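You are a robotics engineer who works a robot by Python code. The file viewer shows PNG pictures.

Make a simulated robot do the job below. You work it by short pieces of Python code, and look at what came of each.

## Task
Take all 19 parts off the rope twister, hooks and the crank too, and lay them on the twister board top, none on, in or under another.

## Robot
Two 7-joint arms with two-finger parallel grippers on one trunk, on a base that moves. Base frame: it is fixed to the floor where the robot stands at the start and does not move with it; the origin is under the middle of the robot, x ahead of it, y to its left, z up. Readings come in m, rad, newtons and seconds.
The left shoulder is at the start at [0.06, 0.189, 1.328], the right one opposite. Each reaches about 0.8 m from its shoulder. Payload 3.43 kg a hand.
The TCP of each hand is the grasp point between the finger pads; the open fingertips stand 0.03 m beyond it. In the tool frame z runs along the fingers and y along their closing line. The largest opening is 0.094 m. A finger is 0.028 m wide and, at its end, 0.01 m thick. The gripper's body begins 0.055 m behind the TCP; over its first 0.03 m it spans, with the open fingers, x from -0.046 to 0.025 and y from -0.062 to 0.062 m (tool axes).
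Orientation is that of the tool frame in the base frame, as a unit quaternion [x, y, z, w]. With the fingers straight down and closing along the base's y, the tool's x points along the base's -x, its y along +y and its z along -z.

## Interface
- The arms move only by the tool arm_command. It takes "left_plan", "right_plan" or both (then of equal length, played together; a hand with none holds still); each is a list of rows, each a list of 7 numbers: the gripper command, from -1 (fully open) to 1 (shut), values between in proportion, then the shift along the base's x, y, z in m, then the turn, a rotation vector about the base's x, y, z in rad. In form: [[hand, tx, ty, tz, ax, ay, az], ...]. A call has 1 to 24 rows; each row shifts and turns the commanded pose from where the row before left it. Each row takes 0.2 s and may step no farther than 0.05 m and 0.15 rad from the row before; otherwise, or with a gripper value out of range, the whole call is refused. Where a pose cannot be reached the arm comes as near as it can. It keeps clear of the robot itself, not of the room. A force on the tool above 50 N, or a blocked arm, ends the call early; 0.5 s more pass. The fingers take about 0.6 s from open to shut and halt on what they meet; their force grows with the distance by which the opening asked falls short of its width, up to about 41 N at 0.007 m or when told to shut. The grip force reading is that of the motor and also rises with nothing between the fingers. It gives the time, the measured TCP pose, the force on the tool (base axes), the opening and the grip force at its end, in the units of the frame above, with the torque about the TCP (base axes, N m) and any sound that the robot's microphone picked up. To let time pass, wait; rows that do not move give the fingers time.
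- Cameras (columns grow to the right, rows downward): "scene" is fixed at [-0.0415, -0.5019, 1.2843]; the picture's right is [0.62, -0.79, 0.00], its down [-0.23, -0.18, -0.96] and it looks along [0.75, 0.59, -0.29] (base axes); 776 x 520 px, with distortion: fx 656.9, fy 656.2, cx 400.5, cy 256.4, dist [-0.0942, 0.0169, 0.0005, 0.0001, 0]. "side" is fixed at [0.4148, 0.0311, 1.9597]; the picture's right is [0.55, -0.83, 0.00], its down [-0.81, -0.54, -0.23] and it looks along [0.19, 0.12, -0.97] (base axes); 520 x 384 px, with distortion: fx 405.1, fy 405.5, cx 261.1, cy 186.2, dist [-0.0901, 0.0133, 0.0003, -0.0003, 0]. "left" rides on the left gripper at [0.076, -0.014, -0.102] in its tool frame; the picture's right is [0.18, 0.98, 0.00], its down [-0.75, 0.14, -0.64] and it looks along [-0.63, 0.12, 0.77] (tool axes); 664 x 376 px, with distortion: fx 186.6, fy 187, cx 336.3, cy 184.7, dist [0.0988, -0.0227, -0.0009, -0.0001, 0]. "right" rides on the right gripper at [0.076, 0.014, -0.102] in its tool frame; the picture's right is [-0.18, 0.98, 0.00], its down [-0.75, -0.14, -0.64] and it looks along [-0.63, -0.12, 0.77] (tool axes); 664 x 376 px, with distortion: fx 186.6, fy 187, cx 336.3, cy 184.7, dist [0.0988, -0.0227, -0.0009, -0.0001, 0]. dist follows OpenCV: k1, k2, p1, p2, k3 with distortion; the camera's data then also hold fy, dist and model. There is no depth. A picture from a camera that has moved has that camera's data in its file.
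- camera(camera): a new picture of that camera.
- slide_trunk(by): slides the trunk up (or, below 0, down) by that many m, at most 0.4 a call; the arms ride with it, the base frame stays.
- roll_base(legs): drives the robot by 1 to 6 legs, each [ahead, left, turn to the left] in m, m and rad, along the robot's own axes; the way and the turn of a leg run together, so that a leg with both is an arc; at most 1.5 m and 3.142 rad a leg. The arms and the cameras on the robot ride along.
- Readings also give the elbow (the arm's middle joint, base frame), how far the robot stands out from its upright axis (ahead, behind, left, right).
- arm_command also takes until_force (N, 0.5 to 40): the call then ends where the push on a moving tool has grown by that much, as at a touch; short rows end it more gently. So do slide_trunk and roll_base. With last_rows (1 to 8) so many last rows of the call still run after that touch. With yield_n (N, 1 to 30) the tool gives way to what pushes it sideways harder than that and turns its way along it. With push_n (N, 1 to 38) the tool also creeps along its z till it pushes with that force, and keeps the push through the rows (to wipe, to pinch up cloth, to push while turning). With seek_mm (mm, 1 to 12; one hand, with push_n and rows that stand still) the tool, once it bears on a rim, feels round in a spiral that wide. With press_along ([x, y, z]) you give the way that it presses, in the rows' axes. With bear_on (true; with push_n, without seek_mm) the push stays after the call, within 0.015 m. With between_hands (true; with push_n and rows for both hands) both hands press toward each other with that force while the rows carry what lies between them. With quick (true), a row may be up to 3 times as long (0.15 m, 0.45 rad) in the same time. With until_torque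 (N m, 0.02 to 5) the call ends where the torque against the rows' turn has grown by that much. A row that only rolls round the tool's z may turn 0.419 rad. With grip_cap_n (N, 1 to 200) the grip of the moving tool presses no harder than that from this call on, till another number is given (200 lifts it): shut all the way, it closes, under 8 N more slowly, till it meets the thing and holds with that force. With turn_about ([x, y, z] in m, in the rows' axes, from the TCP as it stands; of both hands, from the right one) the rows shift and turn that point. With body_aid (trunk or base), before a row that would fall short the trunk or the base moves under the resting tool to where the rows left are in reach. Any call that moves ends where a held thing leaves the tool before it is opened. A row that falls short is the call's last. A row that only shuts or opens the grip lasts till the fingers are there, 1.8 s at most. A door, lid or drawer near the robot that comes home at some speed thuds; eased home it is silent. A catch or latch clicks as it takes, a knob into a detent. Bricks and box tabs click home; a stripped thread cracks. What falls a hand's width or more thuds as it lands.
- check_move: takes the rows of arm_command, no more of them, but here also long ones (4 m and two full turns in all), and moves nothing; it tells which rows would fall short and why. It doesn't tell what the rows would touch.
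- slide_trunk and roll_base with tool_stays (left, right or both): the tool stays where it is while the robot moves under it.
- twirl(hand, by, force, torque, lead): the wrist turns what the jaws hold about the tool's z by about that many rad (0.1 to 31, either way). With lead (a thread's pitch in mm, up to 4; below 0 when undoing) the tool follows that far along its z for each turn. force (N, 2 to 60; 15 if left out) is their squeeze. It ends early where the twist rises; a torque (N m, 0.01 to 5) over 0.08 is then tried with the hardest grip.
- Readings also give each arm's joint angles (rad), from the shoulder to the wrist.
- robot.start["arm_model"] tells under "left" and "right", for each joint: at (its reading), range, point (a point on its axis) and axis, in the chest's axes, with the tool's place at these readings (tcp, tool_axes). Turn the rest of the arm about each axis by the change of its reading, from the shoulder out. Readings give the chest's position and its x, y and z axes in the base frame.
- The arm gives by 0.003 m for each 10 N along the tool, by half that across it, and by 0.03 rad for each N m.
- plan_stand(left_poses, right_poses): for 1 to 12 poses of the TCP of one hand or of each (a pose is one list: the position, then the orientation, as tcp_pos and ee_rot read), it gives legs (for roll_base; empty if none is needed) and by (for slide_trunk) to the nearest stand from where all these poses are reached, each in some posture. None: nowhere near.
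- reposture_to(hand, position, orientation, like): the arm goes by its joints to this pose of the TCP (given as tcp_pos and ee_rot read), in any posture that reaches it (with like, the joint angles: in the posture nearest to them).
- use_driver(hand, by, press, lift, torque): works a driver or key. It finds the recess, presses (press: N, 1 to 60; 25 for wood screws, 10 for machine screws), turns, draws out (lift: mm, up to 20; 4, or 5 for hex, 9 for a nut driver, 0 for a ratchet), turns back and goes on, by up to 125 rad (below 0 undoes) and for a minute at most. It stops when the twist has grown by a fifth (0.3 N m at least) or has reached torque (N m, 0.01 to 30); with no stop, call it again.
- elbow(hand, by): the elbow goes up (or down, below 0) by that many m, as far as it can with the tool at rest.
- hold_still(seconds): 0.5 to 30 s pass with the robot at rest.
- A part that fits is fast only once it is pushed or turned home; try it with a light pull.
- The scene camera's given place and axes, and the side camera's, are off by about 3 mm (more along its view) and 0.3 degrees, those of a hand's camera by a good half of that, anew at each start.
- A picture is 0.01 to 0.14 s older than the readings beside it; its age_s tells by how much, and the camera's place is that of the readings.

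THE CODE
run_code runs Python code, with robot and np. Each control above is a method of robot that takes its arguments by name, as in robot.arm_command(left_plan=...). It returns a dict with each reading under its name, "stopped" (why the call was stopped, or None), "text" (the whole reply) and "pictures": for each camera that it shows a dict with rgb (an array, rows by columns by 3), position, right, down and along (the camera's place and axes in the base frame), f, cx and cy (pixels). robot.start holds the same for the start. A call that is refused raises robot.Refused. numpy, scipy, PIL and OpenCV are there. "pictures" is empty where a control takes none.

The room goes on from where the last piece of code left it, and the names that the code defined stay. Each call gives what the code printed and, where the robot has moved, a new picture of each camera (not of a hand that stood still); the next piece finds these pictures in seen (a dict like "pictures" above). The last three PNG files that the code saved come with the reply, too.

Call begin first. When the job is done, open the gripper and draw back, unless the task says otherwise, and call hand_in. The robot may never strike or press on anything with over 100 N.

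Request:
begin()

```text
The code runs in /workdir/runs/start0.
time: 0.0
left_tcp_pos: [0.3513, 0.2829, 1.0931]
left_ee_rot: [-0.001, 1.0, 0.0, 0.0]
left_ft_force: [0.5, 0.0, 0.4]
left_wrist_torque: [0.01, 0.03, 0.01]
left_grip_width: 0.0939
left_grasp_force: 0.0
left_joint angles: [0.311, 0.374, 0.501, 2.011, 0.002, 0.255, -0.311]
left_elbow: [0.253, 0.2522, 1.5517]
right_tcp_pos: [0.2869, -0.017, 1.1356]
right_ee_rot: [0.0, 1.0, -0.001, -0.001]
right_ft_force: [0.0, -1.6, -0.3]
right_wrist_torque: [0.02, 0.04, -0.03]
right_grip_width: 0.0941
right_grasp_force: 0.0
right_joint angles: [-0.649, 0.22, 0.447, 2.136, 0.0, 0.337, 0.649]
right_elbow: [0.185, -0.0913, 1.5899]
trunk travel left (down, up): [-0.9, 0.09]
robot x, y, heading: [0.0012, -0.0039, 0.003]
stands out: [0.4, 0.23, 0.345, 0.28]
chest position: [0.0001, 0.0008, 1.3284]
chest axes: [[1.0, 0.0, -0.0011], [0.0, 1.0, -0.0008], [0.0011, 0.0008, 1.0]]
at 0 s; pictures: scene, right, left, side
```

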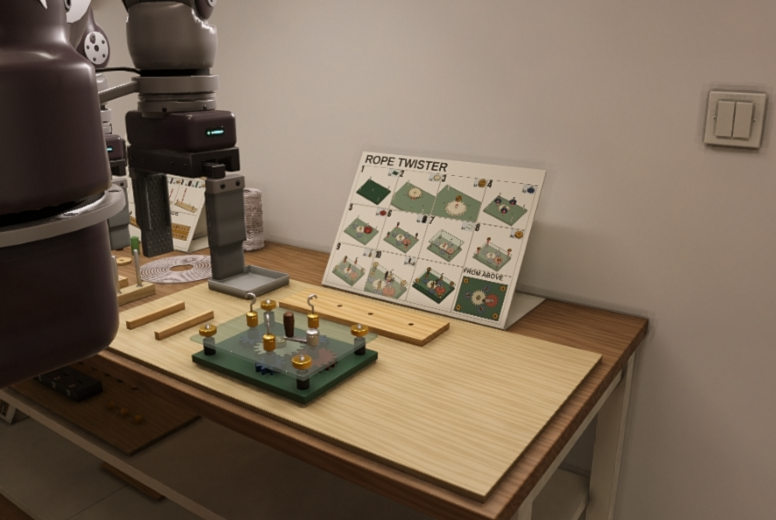

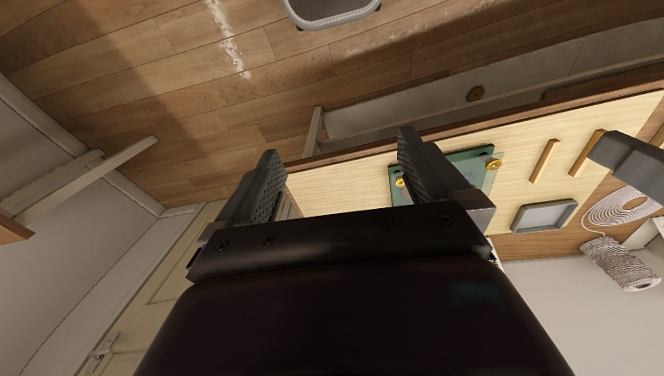

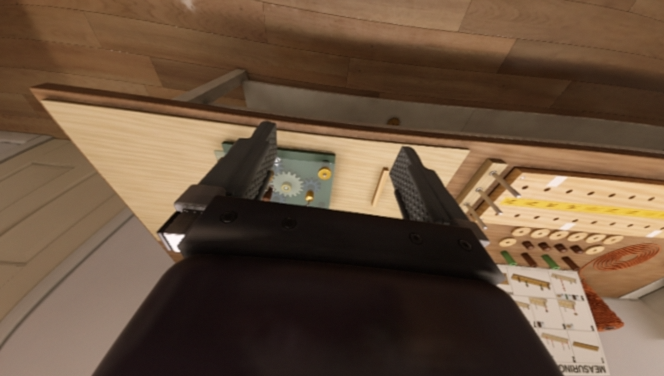

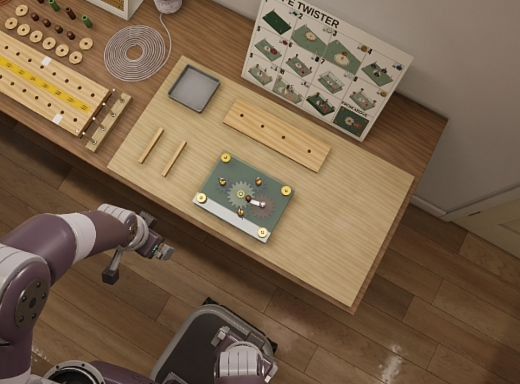

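```python
from PIL import Image
import cv2
st=robot.start
print(st.keys())
P=st['pictures']
for k,v in P.items():
    print(k,{a:(b if a!='rgb' else b.shape) for a,b in v.items()})
def crop(img,box,s,name):
    im=Image.fromarray(img).crop(box); im=im.resize((int(im.width*s),int(im.height*s)),Image.LANCZOS); im.save(name)
crop(P['scene']['rgb'],(310,140,560,340),5,'a.png')
crop(P['scene']['rgb'],(180,270,400,420),6,'b.png')
crop(P['side']['rgb'],(170,130,320,260),7,'c.png')
print(st['arm_model'])
```

```text
dict_keys(['stopped', 'text', 'time', 'left_tcp_pos', 'left_ee_rot', 'left_ft_force', 'left_wrist_torque', 'left_grip_width', 'left_grasp_force', 'left_joint angles', 'left_elbow', 'right_tcp_pos', 'right_ee_rot', 'right_ft_force', 'right_wrist_torque', 'right_grip_width', 'right_grasp_force', 'right_joint angles', 'right_elbow', 'trunk travel left (down, up)', 'robot x, y, heading', 'stands out', 'chest position', 'chest axes', 'pictures', 'arm_model'])
scene {'position': array([-0.0415, -0.5019,  1.2843]), 'right': array([ 0.6162, -0.7876,  0.    ]), 'down': array([-0.2296, -0.1796, -0.9566]), 'along': array([ 0.7534,  0.5894, -0.2915]), 'f': 656.9, 'cx': 400.5, 'cy': 256.4, 'fy': 656.2, 'dist': array([-0.0942,  0.0169,  0.0005,  0.0001,  0.    ]), 'model': 'radial', 'age_s': 0.044, 'rgb': (520, 776, 3)}
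right {'position': array([ 0.2125, -0.0028,  1.2404]), 'right': array([ 1.843e-01,  9.829e-01, -6.000e-04]), 'down': array([ 0.7532, -0.1408,  0.6426]), 'along': array([ 0.6315, -0.1189, -0.7662]), 'f': 186.6, 'cx': 336.3, 'cy': 184.7, 'fy': 187.0, 'dist': array([ 0.0988, -0.0227, -0.0009, -0.0001,  0.    ]), 'model': 'radial', 'age_s': 0.042, 'rgb': (376, 664, 3)}
left {'position': array([0.2758, 0.2672, 1.1938]), 'right': array([-1.830e-01,  9.832e-01,  3.000e-04]), 'down': array([0.7529, 0.14  , 0.6431]), 'along': array([ 0.6322,  0.1178, -0.7658]), 'f': 186.6, 'cx': 336.3, 'cy': 184.7, 'fy': 187.0, 'dist': array([ 0.0988, -0.0227, -0.0009, -0.0001,  0.    ]), 'model': 'radial', 'age_s': 0.042, 'rgb': (376, 664, 3)}
side {'position': array([0.4148, 0.0311, 1.9597]), 'right': array([ 0.5532, -0.833 ,  0.    ]), 'down': array([-0.8115, -0.5389, -0.2258]), 'along': array([ 0.1881,  0.1249, -0.9742]), 'f': 405.1, 'cx': 261.1, 'cy': 186.2, 'fy': 405.5, 'dist': array([-0.0901,  0.0133,  0.0003, -0.0003,  0.    ]), 'model': 'radial', 'age_s': 0.026, 'rgb': (384, 520, 3)}
{'left': {'at': [0.3098, 0.37298, 0.50143, 2.00992, 0.00122, 0.25517, -0.31119], 'range': [[-2.25147, 2.25147], [-0.31416, 2.70526], [-0.45379, 1.65806], [0.03491, 2.56563], [-2.86234, 2.86234], [-2.00713, 0.95993], [-3.00197, 3.00197]], 'point': [[0.0586, 0.1878, -0.0994], [0.0585, 0.1878, 0.0006], [0.1134, 0.2053, 0.1485], [0.2505, 0.2491, 0.224], [0.3035, 0.2661, 0.1492], [0.3483, 0.2805, -0.0287], [0.3485, 0.2806, -0.0987]], 'axis': [[-0.0011, -0.0008, 1.0], [-0.3049, 0.9524, 0.0004], [-0.3049, 0.9524, 0.0004], [-0.3049, 0.9524, 0.0004], [-0.2433, -0.0783, 0.9668], [-0.306, 0.952, 0.0001], [-0.0031, -0.0011, 1.0]], 'slides': [False, False, False, False, False, False, False], 'tcp': [0.3489, 0.2808, -0.2337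], 'tool_axes': [[-1.0, 0.0002, -0.0031], [0.0002, 1.0, 0.0011], [0.0031, 0.0011, -1.0]]}, 'right': {'at': [-0.64856, 0.22044, 0.44733, 2.13681, -0.0007, 0.33667, 0.64909], 'range': [[-2.25147, 2.25147], [-0.31416, 2.70526], [-0.45379, 1.65806], [0.03491, 2.56563], [-2.86234, 2.86234], [-2.00713, 0.95993], [-3.00197, 3.00197]], 'point': [[0.0586, -0.1898, -0.0997], [0.0585, -0.1899, 0.0003], [0.086, -0.169, 0.1553], [0.1859, -0.0933, 0.2586], [0.2349, -0.0562, 0.1885], [0.2835, -0.0193, 0.015], [0.2836, -0.0193, -0.055]], 'axis': [[0.0011, 0.0008, -1.0], [-0.6041, 0.7969, 0.0], [-0.6041, 0.7969, 0.0], [-0.6041, 0.7969, 0.0], [0.2645, 0.2004, -0.9433], [-0.6046, 0.7966, -0.0003], [0.0014, 0.0007, -1.0]], 'slides': [False, False, False, False, False, False, False], 'tcp': [0.2838, -0.0192, -0.19], 'tool_axes': [[-1.0, -0.0001, -0.0014], [-0.0001, 1.0, 0.0007], [0.0014, 0.0007, -1.0]]}}
at 0 s; pictures: a.png, b.png, c.png
```

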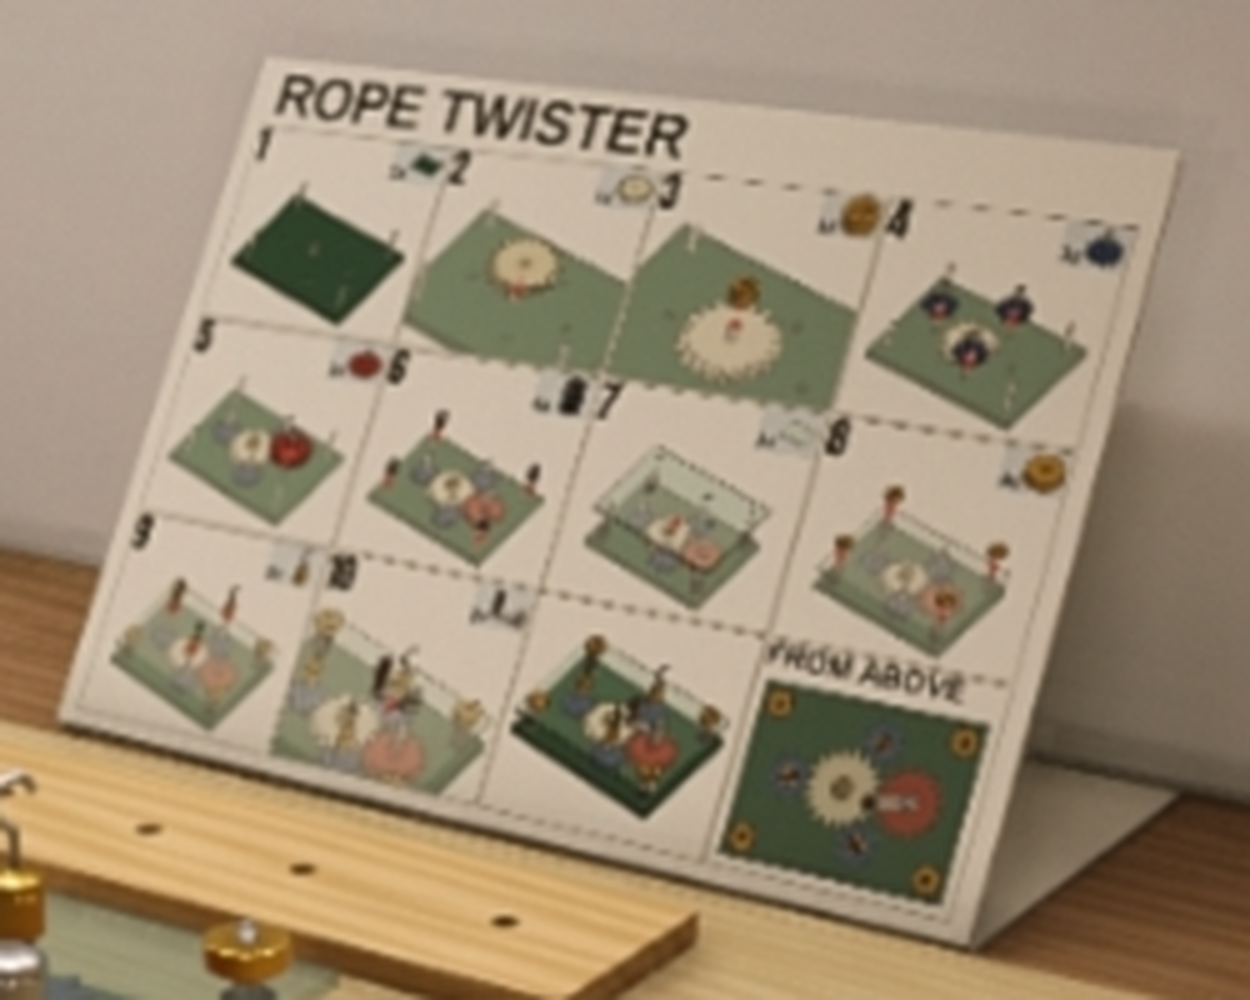

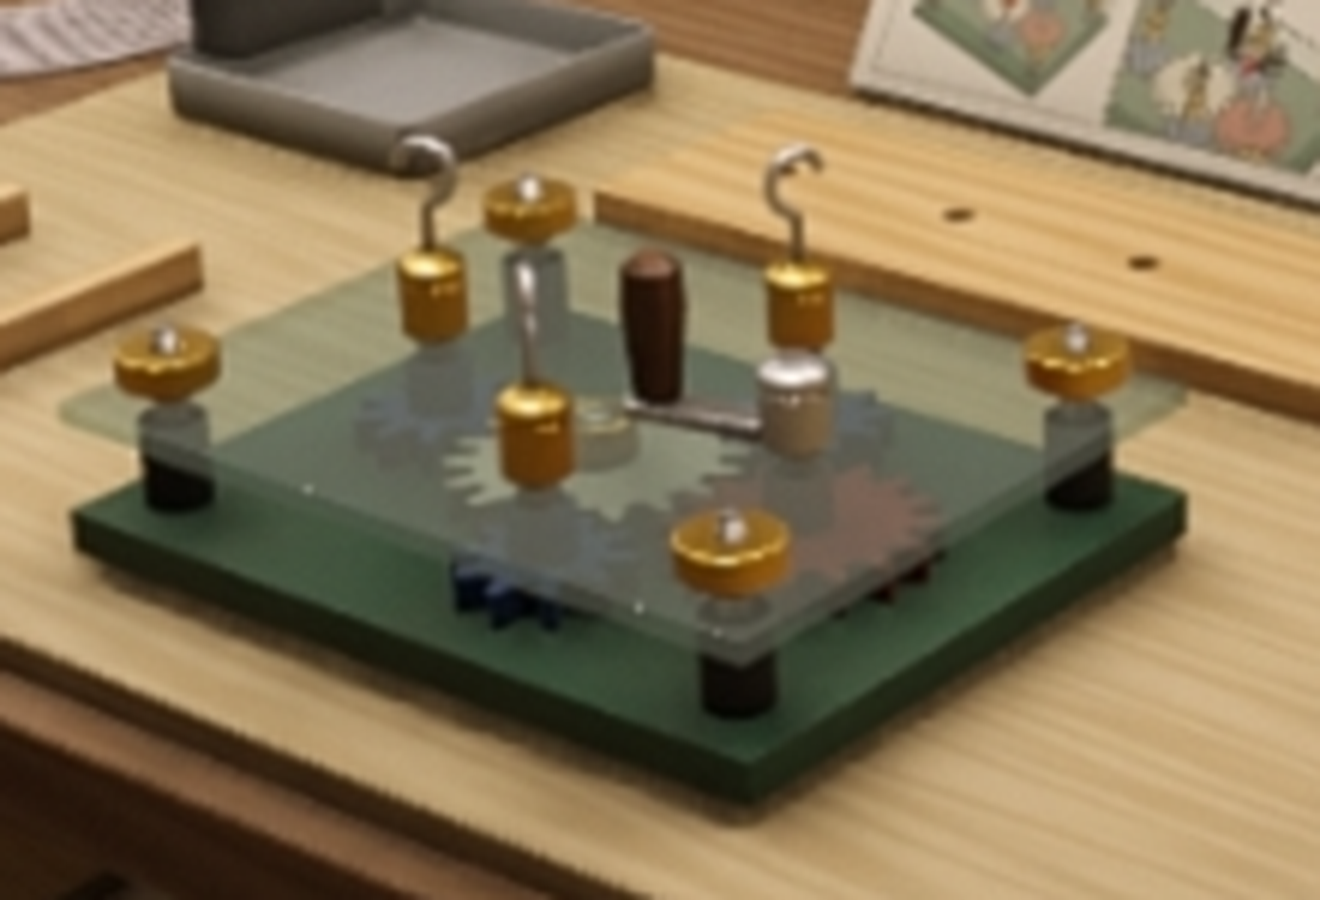

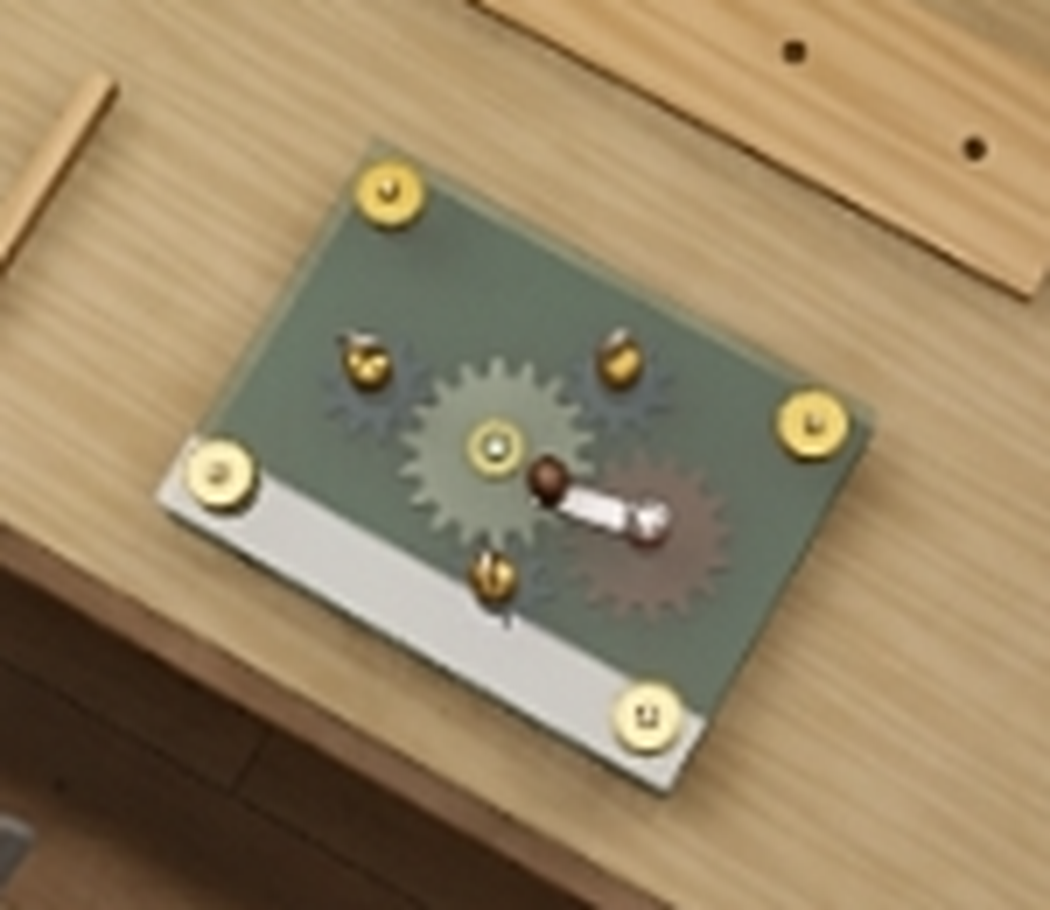

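```python
import time
from scipy.spatial.transform import Rotation as Rot
def KD(c):
    K=np.array([[c['f'],0,c['cx']],[0,c.get('fy',c['f']),c['cy']],[0,0,1.]]); return K,np.array(c['dist'],float)
def RM(c):
    R=np.array([c['right'],c['down'],c['along']],float)
    U,_,V=np.linalg.svd(R); return U@V
def ray(c,uv):
    K,D=KD(c)
    p=cv2.undistortPointsIter(np.array([[uv]],float),K,D,None,None,(cv2.TERM_CRITERIA_COUNT|cv2.TERM_CRITERIA_EPS,100,1e-10))[0,0]
    d=RM(c).T@np.array([p[0],p[1],1]); return np.array(c['position'],float),d/np.linalg.norm(d)
def proj(c,X):
    K,D=KD(c); X=np.atleast_2d(np.array(X,float))
    Y=(X-c['position'])@RM(c).T
    return cv2.projectPoints(Y.reshape(-1,1,3),np.zeros(3),np.zeros(3),K,D)[0].reshape(-1,2).squeeze()
def onz(c,uv,z):
    o,d=ray(c,uv); return o+d*(z-o[2])/d[2]
def tri(*obs):
    A=np.zeros((3,3));b=np.zeros(3);rs=[]
    for c,uv in obs:
        o,d=ray(c,uv);M=np.eye(3)-np.outer(d,d);A+=M;b+=M@o;rs.append((o,M))
    X=np.linalg.solve(A,b); return X,[round(float(np.linalg.norm(M@(X-o))),4) for o,M in rs]
np.set_printoptions(precision=4,suppress=True,linewidth=160)
sc=lambda u,v:(180+u/6-0.5,270+v/6-0.5)
sd=lambda u,v:(170+u/7-0.5,130+v/7-0.5)
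pts={'nutFL(near left)':((168,335),(220,473)),'nutBL':((530,185),(389,190)),'nutBR':((1077,335),(813,423)),'nutFR':((730,522),(647,715)),
'hookL':((433,262),(367,366)),'hookB':((799,274),(620,366)),'hookF':((535,397),(493,578)),'knob':((653,258),(548,477)),'hub':((796,365),(650,520)),'center':((600,410),(496,447))}
for k,(a,b) in pts.items():
    print(k,*tri((P['scene'],sc(*a)),(P['side'],sd(*b))))
for k,a,b in [('board near right',(484,497),(352,307)),('board far right',(601,354),(415,177))]:
    print(k,*tri((P['scene'],a),(P['side'],b)))
```

```text
nutFL(near left) [0.5018 0.2885 0.8962] [0.0051, 0.0051]
nutBL [0.631  0.299  0.8962] [0.0049, 0.0049]
nutBR [0.6451 0.1097 0.8963] [0.0041, 0.0041]
nutFR [0.5163 0.1006 0.8954] [0.0041, 0.0041]
hookL [0.5674 0.2641 0.9018] [0.0045, 0.0045]
hookB [0.6212 0.1833 0.9019] [0.0046, 0.0046]
hookF [0.5264 0.1774 0.9016] [0.0044, 0.0044]
knob [0.5669 0.1785 0.9245] [0.0041, 0.0041]
hub [0.5775 0.1404 0.9027] [0.0045, 0.0045]
center [0.5733 0.2093 0.873 ] [0.0041, 0.0041]
board near right [ 0.4863 -0.2104  0.8313] [0.0053, 0.0053]
board far right [ 0.8979 -0.1768  0.8374] [0.0052, 0.0052]
at 0 s; pictures: none, as the robot has not moved
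```

```python
S={'r':robot.start}
def upd(r):
    S['r']={**S['r'],**r}; return r
def pose(h):
    r=S['r']; return np.array(r[h+'_tcp_pos'],float),Rot.from_quat(r[h+'_ee_rot'])
DOWN=Rot.from_quat([0,1,0,0])
def Rz(deg): return Rot.from_euler('z',deg,degrees=True)
def Rd(yaw=0): return Rz(yaw)*DOWN
G={'left':-1.0,'right':-1.0}
def gw(w): return float(np.clip(1-2*w/0.094,-1,1))
def rows_to(h,p,R=None,g=None,step=0.04,astep=0.12,p0=None,R0=None):
    pp,RR=pose(h)
    if p0 is None:p0=pp
    if R0 is None:R0=RR
    if g is None:g=G[h]
    d=np.array(p,float)-p0
    a=(R*R0.inv()).as_rotvec() if R is not None else np.zeros(3)
    n=int(max(1,np.ceil(np.linalg.norm(d)/step),np.ceil(np.linalg.norm(a)/astep)))
    return [[g,*(d/n).tolist(),*(a/n).tolist()] for i in range(n)]
def rep(h,r=None):
    r=r or S['r']; p,R=pose(h)
    e=(R*DOWN.inv()).as_euler('zyx',degrees=True)
    print(h,'p',p,'ypr',np.round(e,1),'F',r[h+'_ft_force'],'T',r[h+'_wrist_torque'],'w',r[h+'_grip_width'],'gf',r[h+'_grasp_force'],'stop',r.get('stopped'))
def cmd(h,rows,**k):
    for i in range(0,len(rows),24):
        r=upd(robot.arm_command(**{h+'_plan':rows[i:i+24]},**k))
        G[h]=rows[i:i+24][-1][0]
        if r['stopped']: break
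    return r
def go(h,p,R=None,g=None,step=0.04,astep=0.12,q=False,**k):
    r=cmd(h,rows_to(h,p,R,g,step,astep),**k)
    if not q or r['stopped']: rep(h)
    return r
def q(R): return R.as_quat().tolist()
print(robot.check_move(left_plan=[[-1,0.575-0.3513,0.2-0.2829,0.87-1.0931,0,0,0]])['text'])
ps=[[x,y,z]+q(Rd()) for x,y,z in [(0.65,0.3,0.86),(0.5,0.1,0.86),(0.65,0.3,1.0),(0.52,-0.15,0.86),(0.8,-0.12,0.86),(0.8,-0.12,1.0)]]
print(robot.plan_stand(left_poses=ps)['text'])
print(robot.plan_stand(right_poses=ps)['text'])
```

```text
every row is in reach
legs: [[0.3, -0.225, 0.0]]
by: -0.1
legs: [[0.3, 0.15, 0.0]]
by: -0.1
at 0 s; pictures: scene, side
```

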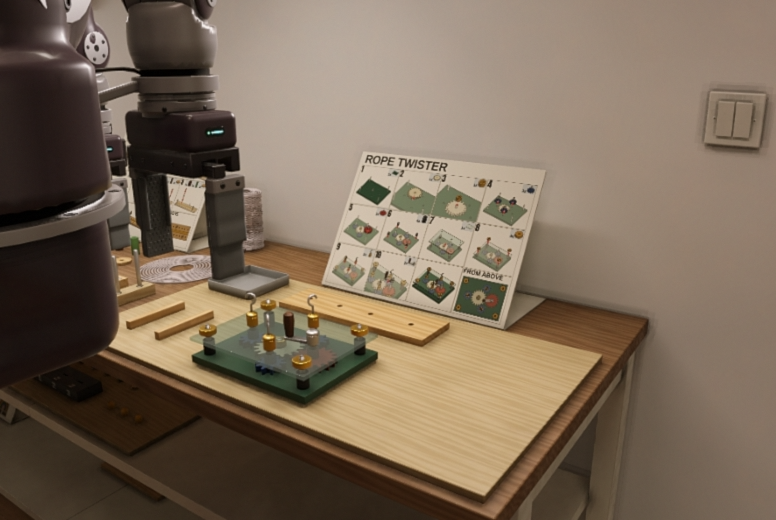

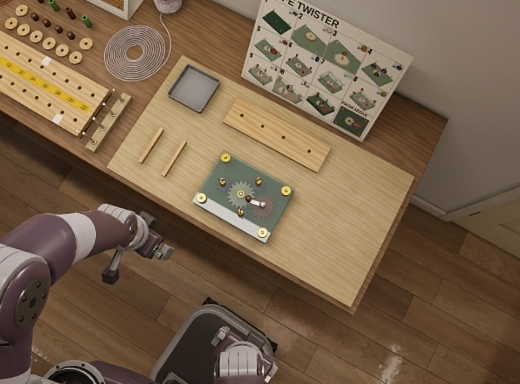

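```python
from PIL import ImageDraw
def topmap(c,z,x0,x1,y0,y1,res,name=None,grid=0.05):
    xs=np.arange(x1,x0,-res); ys=np.arange(y1,y0,-res)
    X,Y=np.meshgrid(xs,ys,indexing='ij')
    Pn=np.stack([X,Y,np.full_like(X,z)],-1).reshape(-1,3)
    Yc=(Pn-c['position'])@RM(c).T
    K,D=KD(c)
    x=Yc[:,0]/Yc[:,2];y=Yc[:,1]/Yc[:,2];r2=x*x+y*y
    k=1+D[0]*r2+D[1]*r2*r2
    xd=x*k+2*D[2]*x*y+D[3]*(r2+2*x*x); yd=y*k+D[2]*(r2+2*y*y)+2*D[3]*x*y
    u=K[0,0]*xd+K[0,2];v=K[1,1]*yd+K[1,2]
    bad=(Yc[:,2]<0.01)|(r2>4.2);u[bad]=-10
    im=cv2.remap(c['rgb'],u.reshape(X.shape).astype('f4'),v.reshape(X.shape).astype('f4'),cv2.INTER_CUBIC)
    I=Image.fromarray(im)
    if grid:
        d=ImageDraw.Draw(I,'RGBA')
        for gx in np.arange(np.ceil(x0/grid)*grid,x1,grid):
            r=(x1-gx)/res; d.line([(0,r),(I.width,r)],fill=(0,255,255,70)); d.text((2,r),'%.3f'%gx,fill=(255,0,0,255))
        for gy in np.arange(np.ceil(y0/grid)*grid,y1,grid):
            cc=(y1-gy)/res; d.line([(cc,0),(cc,I.height)],fill=(0,255,255,70)); d.text((cc+2,2),'%.3f'%gy,fill=(255,0,0,255))
    if name:I.save(name)
    return I
topmap(P['side'],0.833,0.35,1.05,-0.3,0.7,0.0008,'a.png')
topmap(P['scene'],0.833,0.35,1.05,-0.3,0.7,0.0008,'b.png')
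for uv in [(203,298),(278,343),(160,360)]:
    print(onz(P['side'],uv,0.1),onz(P['side'],uv,0.25))
```

```text
[0.204  0.2024 0.1   ] [0.221  0.1886 0.25  ]
[ 0.2284 -0.1817  0.1   ] [ 0.2434 -0.1645  0.25  ]
[-0.1199  0.2066  0.1   ] [-0.0768  0.1925  0.25  ]
at 0 s; pictures: a.png, b.png
```

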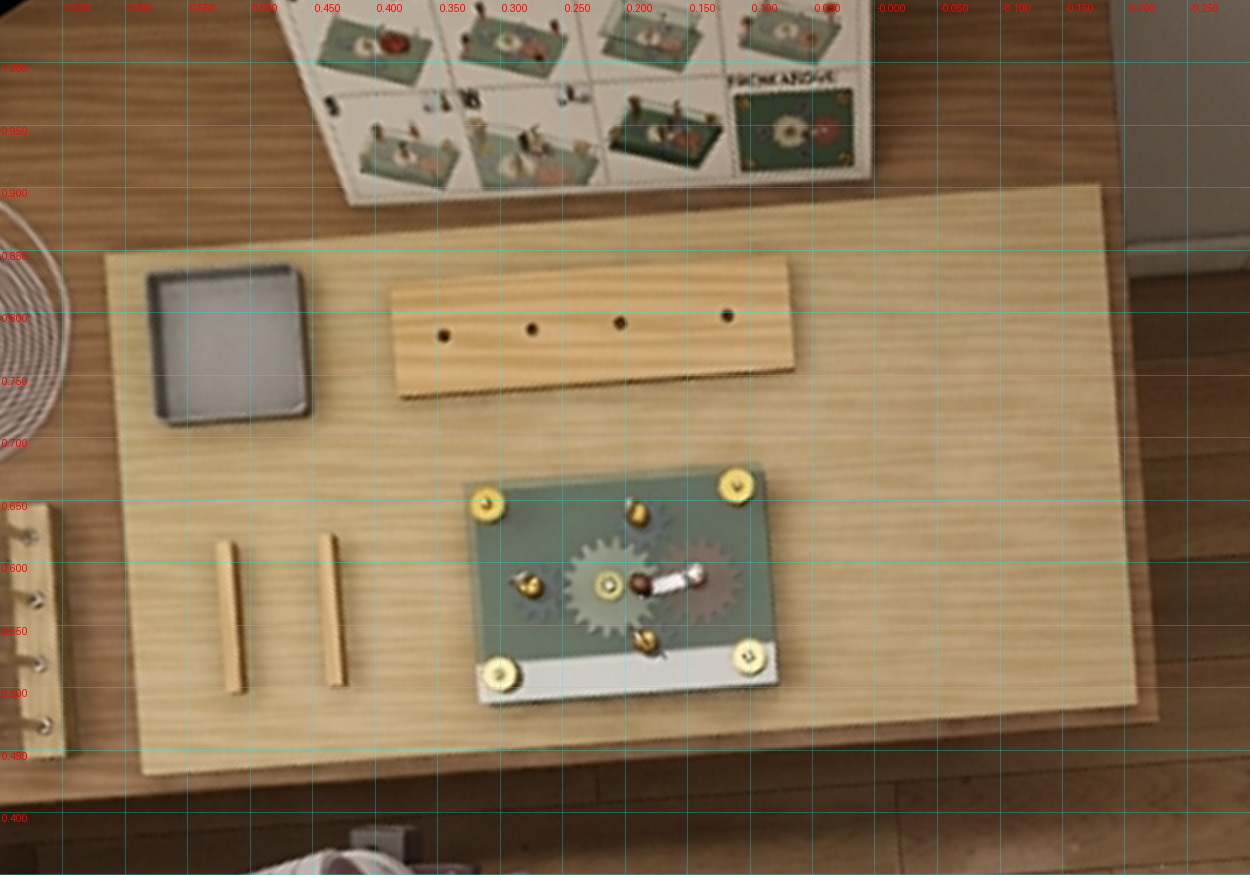

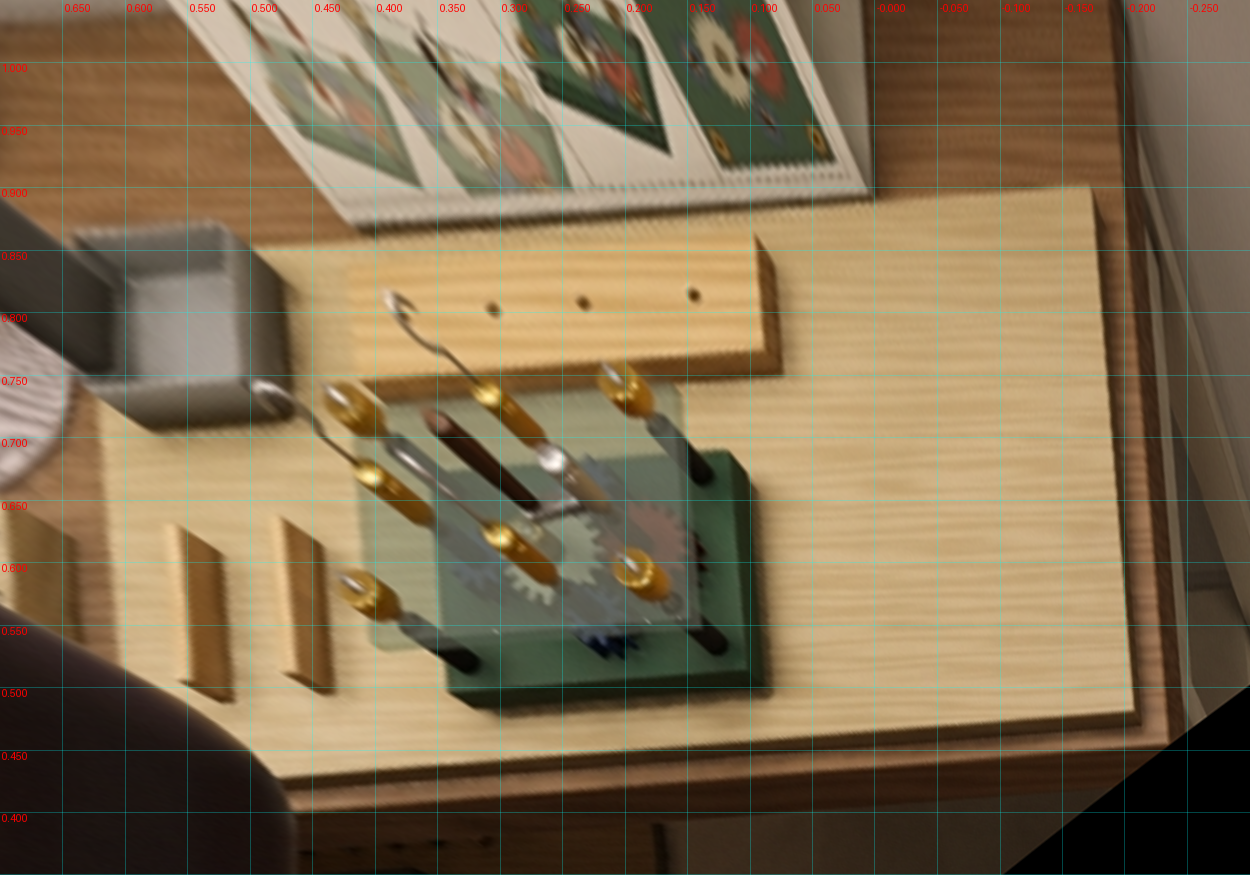

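```python
print(tri((P['left'],(394,121)),(P['right'],(475,94))))
print(tri((P['left'],(243,83)),(P['right'],(326,110))))
print(tri((P['left'],(243,70)),(P['right'],(319,106))))
for z in (0.2,0.3,0.4): print(onz(P['left'],(243,83),z),onz(P['left'],(600,125),z))
print(onz(P['right'],(302,28),0.2),onz(P['right'],(375,10),0.2))
print(onz(P['left'],(32,88),0.822),onz(P['left'],(660,150),0.822))
crop(P['right']['rgb'],(250,0,664,200),3,'a.png')
crop(P['left']['rgb'],(150,30,664,230),2.5,'b.png')
```

```text
(array([0.6422, 0.67  , 0.1198]), [0.0099, 0.0099])
(array([ 0.5688, -0.1274,  0.1666]), [0.0128, 0.0128])
(array([ 0.5688, -0.1803,  0.0149]), [0.0039, 0.0039])
[ 0.5722 -0.117   0.2   ] [0.4649 1.665  0.2   ]
[ 0.5423 -0.0783  0.3   ] [0.4459 1.5243 0.3   ]
[ 0.5125 -0.0397  0.4   ] [0.4269 1.3837 0.4   ]
[ 0.2146 -0.1482  0.2   ] [0.2188 0.1504 0.2   ]
[ 0.4683 -0.2195  0.822 ] [0.3696 0.9655 0.822 ]
at 0 s; pictures: a.png, b.png
```

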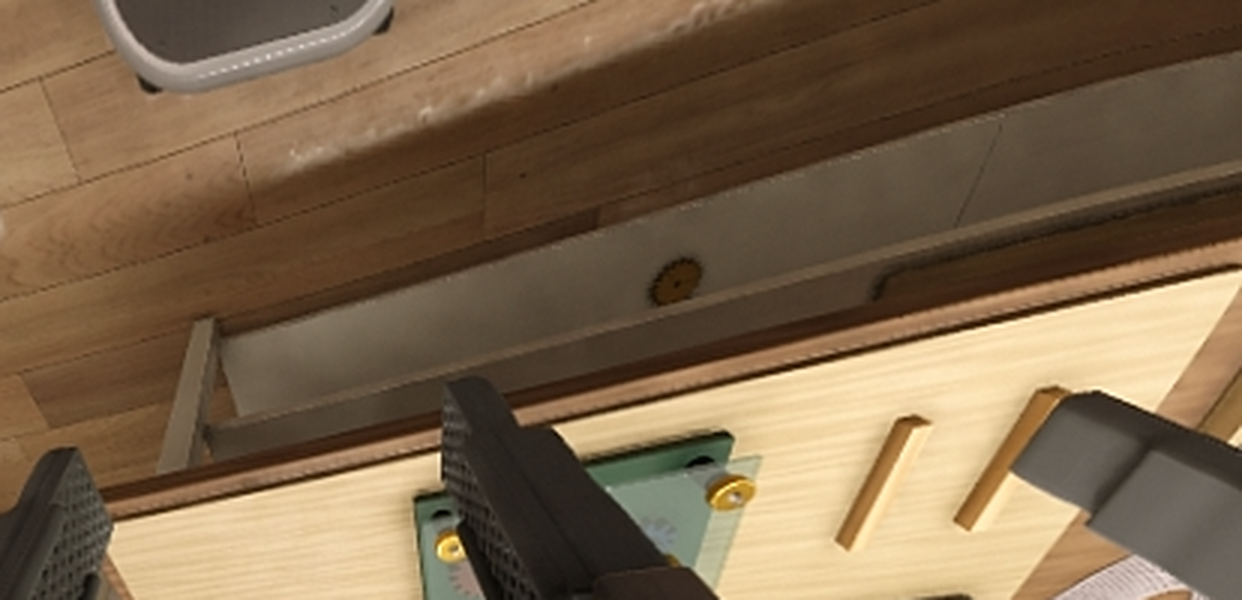

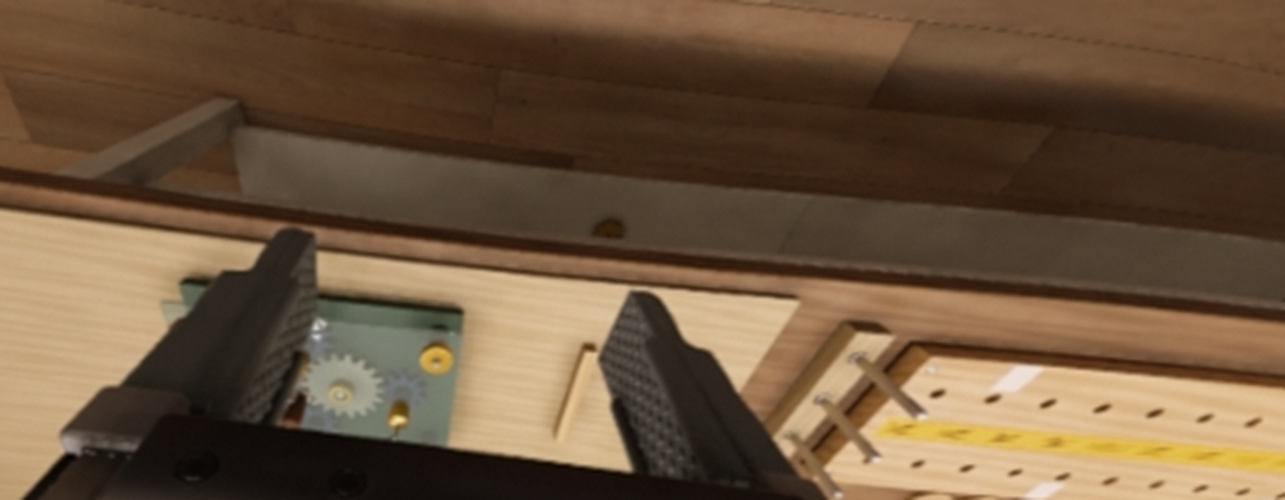

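```python
r=upd(robot.roll_base(legs=[[0.2,0.15,0]]))
print(r['text'])
```

```text
time: 2.3
left_tcp_pos: [0.5523, 0.4368, 1.0908]
left_ee_rot: [-0.001, 1.0, -0.001, 0.0]
left_ft_force: [0.4, -0.1, 0.1]
left_wrist_torque: [-0.04, 0.02, 0.02]
left_grip_width: 0.0939
left_grasp_force: 0.0
left_joint angles: [0.311, 0.374, 0.501, 2.009, 0.003, 0.258, -0.314]
left_elbow: [0.4498, 0.4041, 1.5514]
right_tcp_pos: [0.4875, 0.1362, 1.1343]
right_ee_rot: [0.0, 1.0, -0.002, -0.002]
right_ft_force: [0.7, 0.2, -0.1]
right_wrist_torque: [-0.01, 0.01, -0.02]
right_grip_width: 0.0941
right_grasp_force: 0.1
right_joint angles: [-0.648, 0.222, 0.447, 2.136, 0.0, 0.339, 0.649]
right_elbow: [0.3879, 0.0628, 1.5857]
trunk travel left (down, up): [-0.9, 0.09]
robot x, y, heading: [0.196, 0.1515, -0.002]
stands out: [0.401, 0.246, 0.346, 0.279]
chest position: [0.2027, 0.1541, 1.3289]
chest axes: [[1.0, 0.0, -0.0024], [0.0, 1.0, -0.0017], [0.0024, 0.0017, 1.0]]
at 2 s; pictures: scene, right, left, side
```

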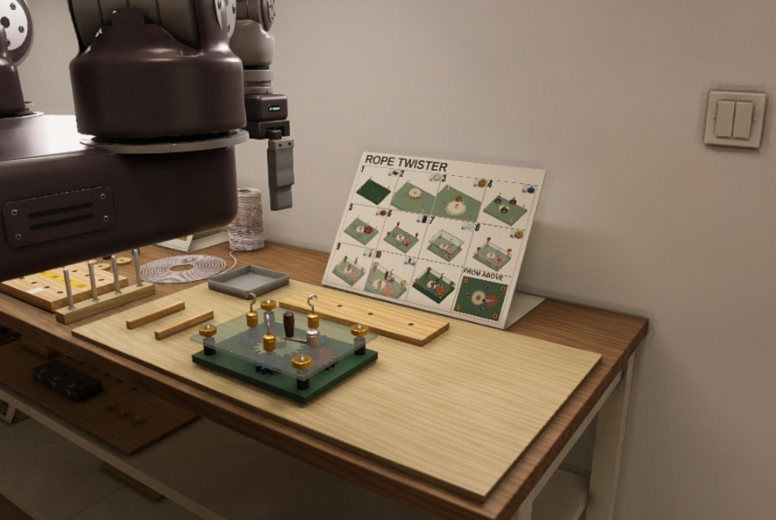

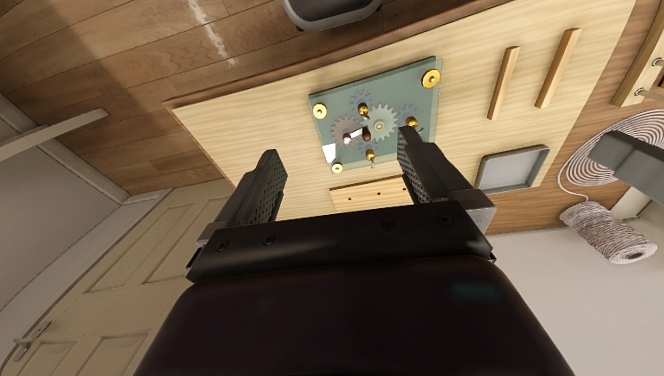

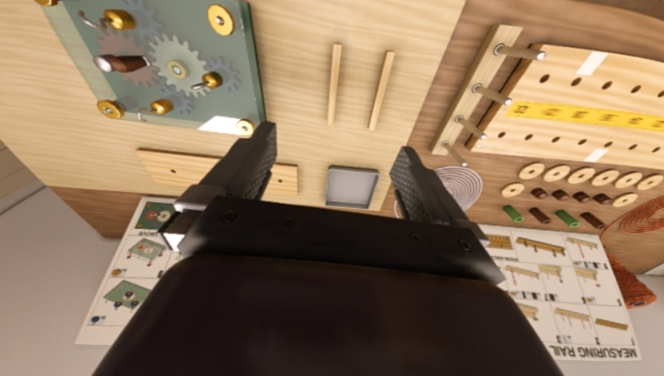

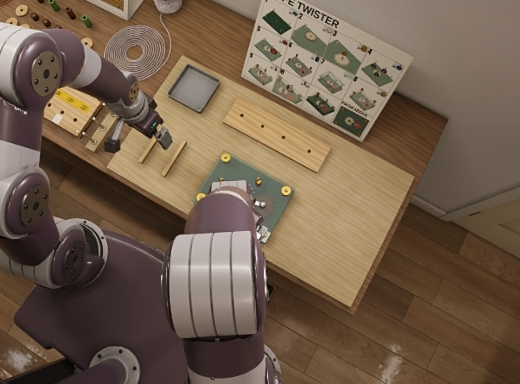

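```python
V={}
def snap(name,cam='right'):
    r=robot.camera(camera=cam); c=r['pictures'][cam]; c=dict(c)
    if cam in('left','right'):
        c['tcp']=pose(cam)
    V[name]=c; return c
def save(c,name,box=None,s=2,rot=False):
    im=Image.fromarray(c['rgb'])
    if box: im=im.crop(box)
    im=im.resize((int(im.width*s),int(im.height*s)),Image.LANCZOS)
    if rot: im=im.rotate(180)
    im.save(name)
go('right',(0.55,0.2,1.0),Rd(4))
c=snap('v1'); print(c.keys())
save(c,'a.png',(132,0,532,240),3)
go('right',(0.60,0.2,1.0),Rd(4))
c=snap('v2')
save(c,'b.png',(132,0,532,240),3)
print(S['r']['text'])
```

```text
right p [0.5467 0.1998 1.0013] ypr [ 3.9 -0.2  0. ] F [0.1, -0.1, -0.3] T [0.01, -0.01, -0.01] w 0.0941 gf 0.0 stop None
dict_keys(['position', 'right', 'down', 'along', 'f', 'cx', 'cy', 'fy', 'dist', 'model', 'age_s', 'rgb', 'tcp'])
right p [0.6002 0.1988 1.0002] ypr [4.  0.1 0.3] F [-0.2, -0.8, 0.2] T [0.01, -0.02, 0.01] w 0.0941 gf 0.2 stop None
time: 5.4
left_tcp_pos: [0.55, 0.4348, 1.0932]
left_ee_rot: [-0.001, 1.0, -0.001, 0.0]
left_ft_force: [-0.1, -0.2, -1.0]
left_wrist_torque: [0.01, -0.01, -0.01]
left_grip_width: 0.0939
left_grasp_force: 0.2
left_joint angles: [0.311, 0.37, 0.503, 2.014, 0.003, 0.255, -0.316]
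left_elbow: [0.4505, 0.4043, 1.5512]
right_tcp_pos: [0.6002, 0.1988, 1.0002]
right_ee_rot: [-0.035, 0.999, 0.003, -0.001]
right_ft_force: [-0.2, -0.8, 0.2]
right_wrist_torque: [0.01, -0.02, 0.01]
right_grip_width: 0.0941
right_grasp_force: 0.2
right_joint angles: [-0.599, 0.857, 0.41, 1.504, 0.017, 0.367, 0.515]
right_elbow: [0.4905, 0.1199, 1.4454]
right joints allow a turn about the tool's z of: [2.443, -3.491]
trunk travel left (down, up): [-0.9, 0.09]
robot x, y, heading: [0.1959, 0.1514, -0.002]
stands out: [0.455, 0.247, 0.345, 0.278]
chest position: [0.2015, 0.1531, 1.3271]
chest axes: [[1.0, 0.0, -0.0012], [0.0, 1.0, -0.0011], [0.0012, 0.0011, 1.0]]
at 5 s; pictures: scene, right, side, a.png, b.png
```

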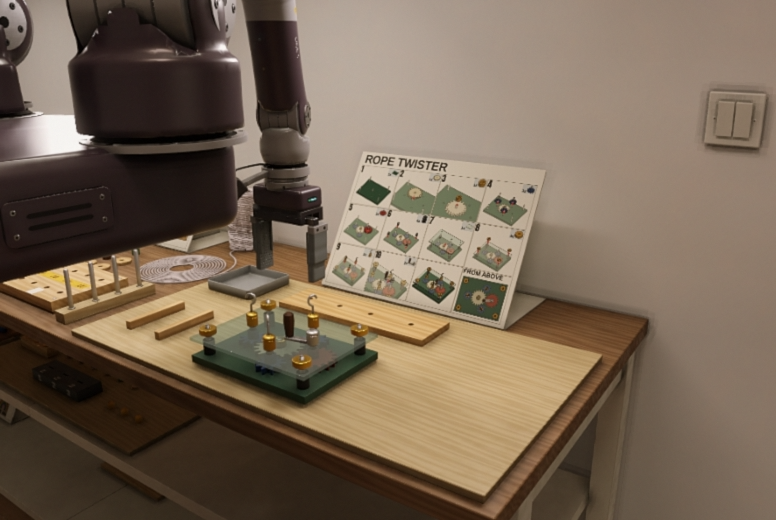

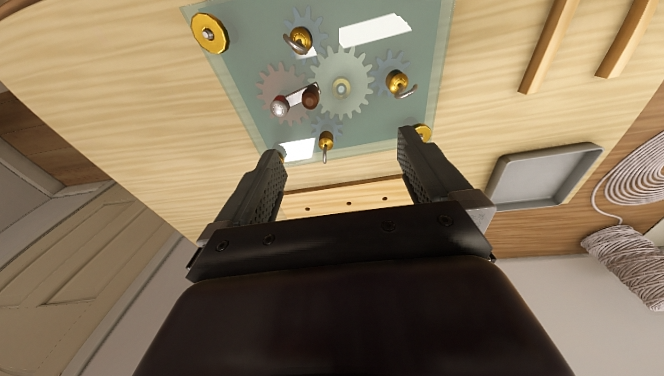

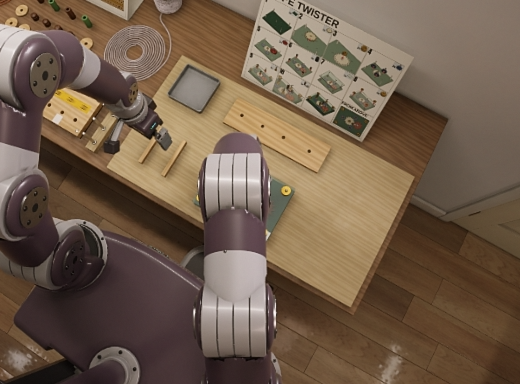

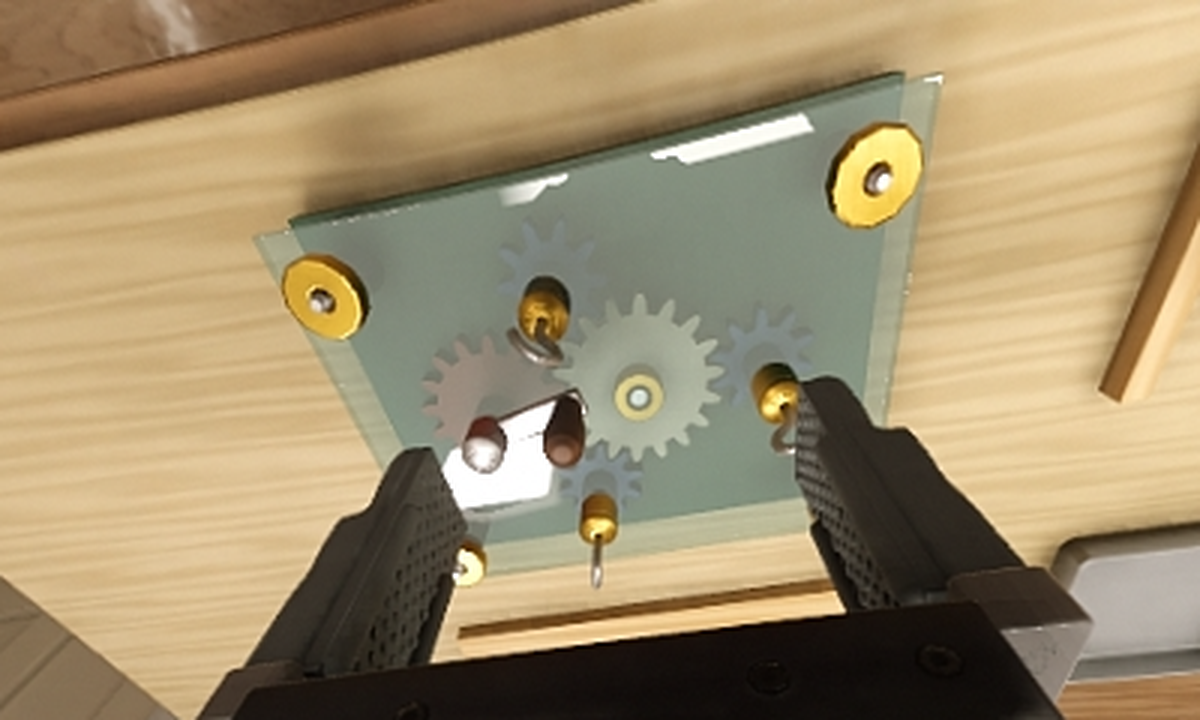

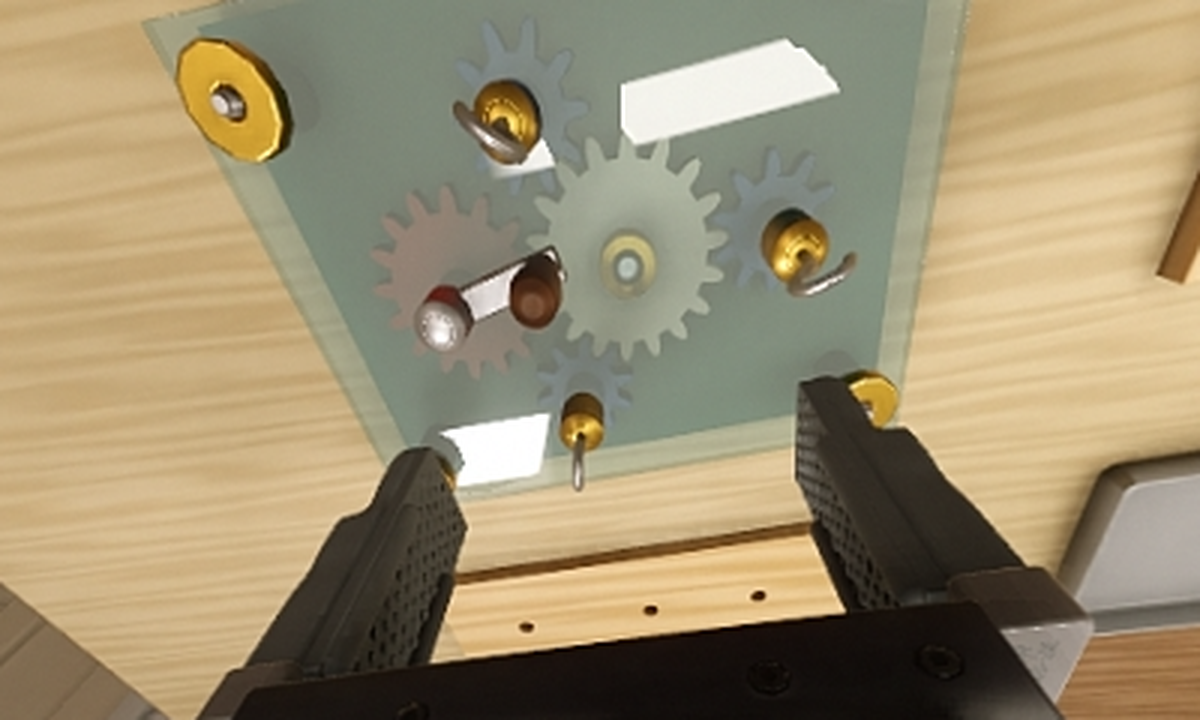

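```python
def go2(h,p,R,tol=0.0007,**k):
    r=go(h,p,R,q=True,**k)
    for i in range(2):
        pp,RR=pose(h)
        if r['stopped'] or (np.linalg.norm(pp-p)<tol and (R*RR.inv()).magnitude()<0.006): break
        r=go(h,p,R,q=True,**k)
    rep(h); return r
for n,(p,y) in {'v3':((0.575,0.19,1.0),94),'v4':((0.60,0.2,1.0),170),'v5':((0.575,0.2,1.0),90),'v6':((0.58,0.21,1.0),4),'v7':((0.58,0.21,1.0),-86)}.items():
    if n in('v5','v6'):
        go('right',p,Rd(y),q=True); 
        if n=='v6': snap(n)
        continue
    go2('right',np.array(p),Rd(y)); snap(n)
save(V['v3'],'a.png',(132,0,532,240),3);save(V['v4'],'b.png',(132,0,532,240),3);save(V['v7'],'c.png',(132,0,532,240),3)
```

```text
right p [0.5749 0.1901 0.9994] ypr [94.1  0.3  0.3] F [0.1, -0.1, 0.1] T [0.02, 0.0, 0.04] w 0.0941 gf 0.1 stop None
right p [0.6013 0.2004 0.9992] ypr [170.   -0.    0.1] F [-0.4, -0.2, 0.6] T [-0.01, 0.0, -0.02] w 0.0941 gf 0.1 stop None
right p [0.58   0.2103 0.9991] ypr [-85.9  -0.2  -0.2] F [-0.1, 0.1, 0.5] T [-0.01, 0.01, 0.0] w 0.0941 gf 0.1 stop None
at 24 s; pictures: scene, right, side, a.png, b.png, c.png
```

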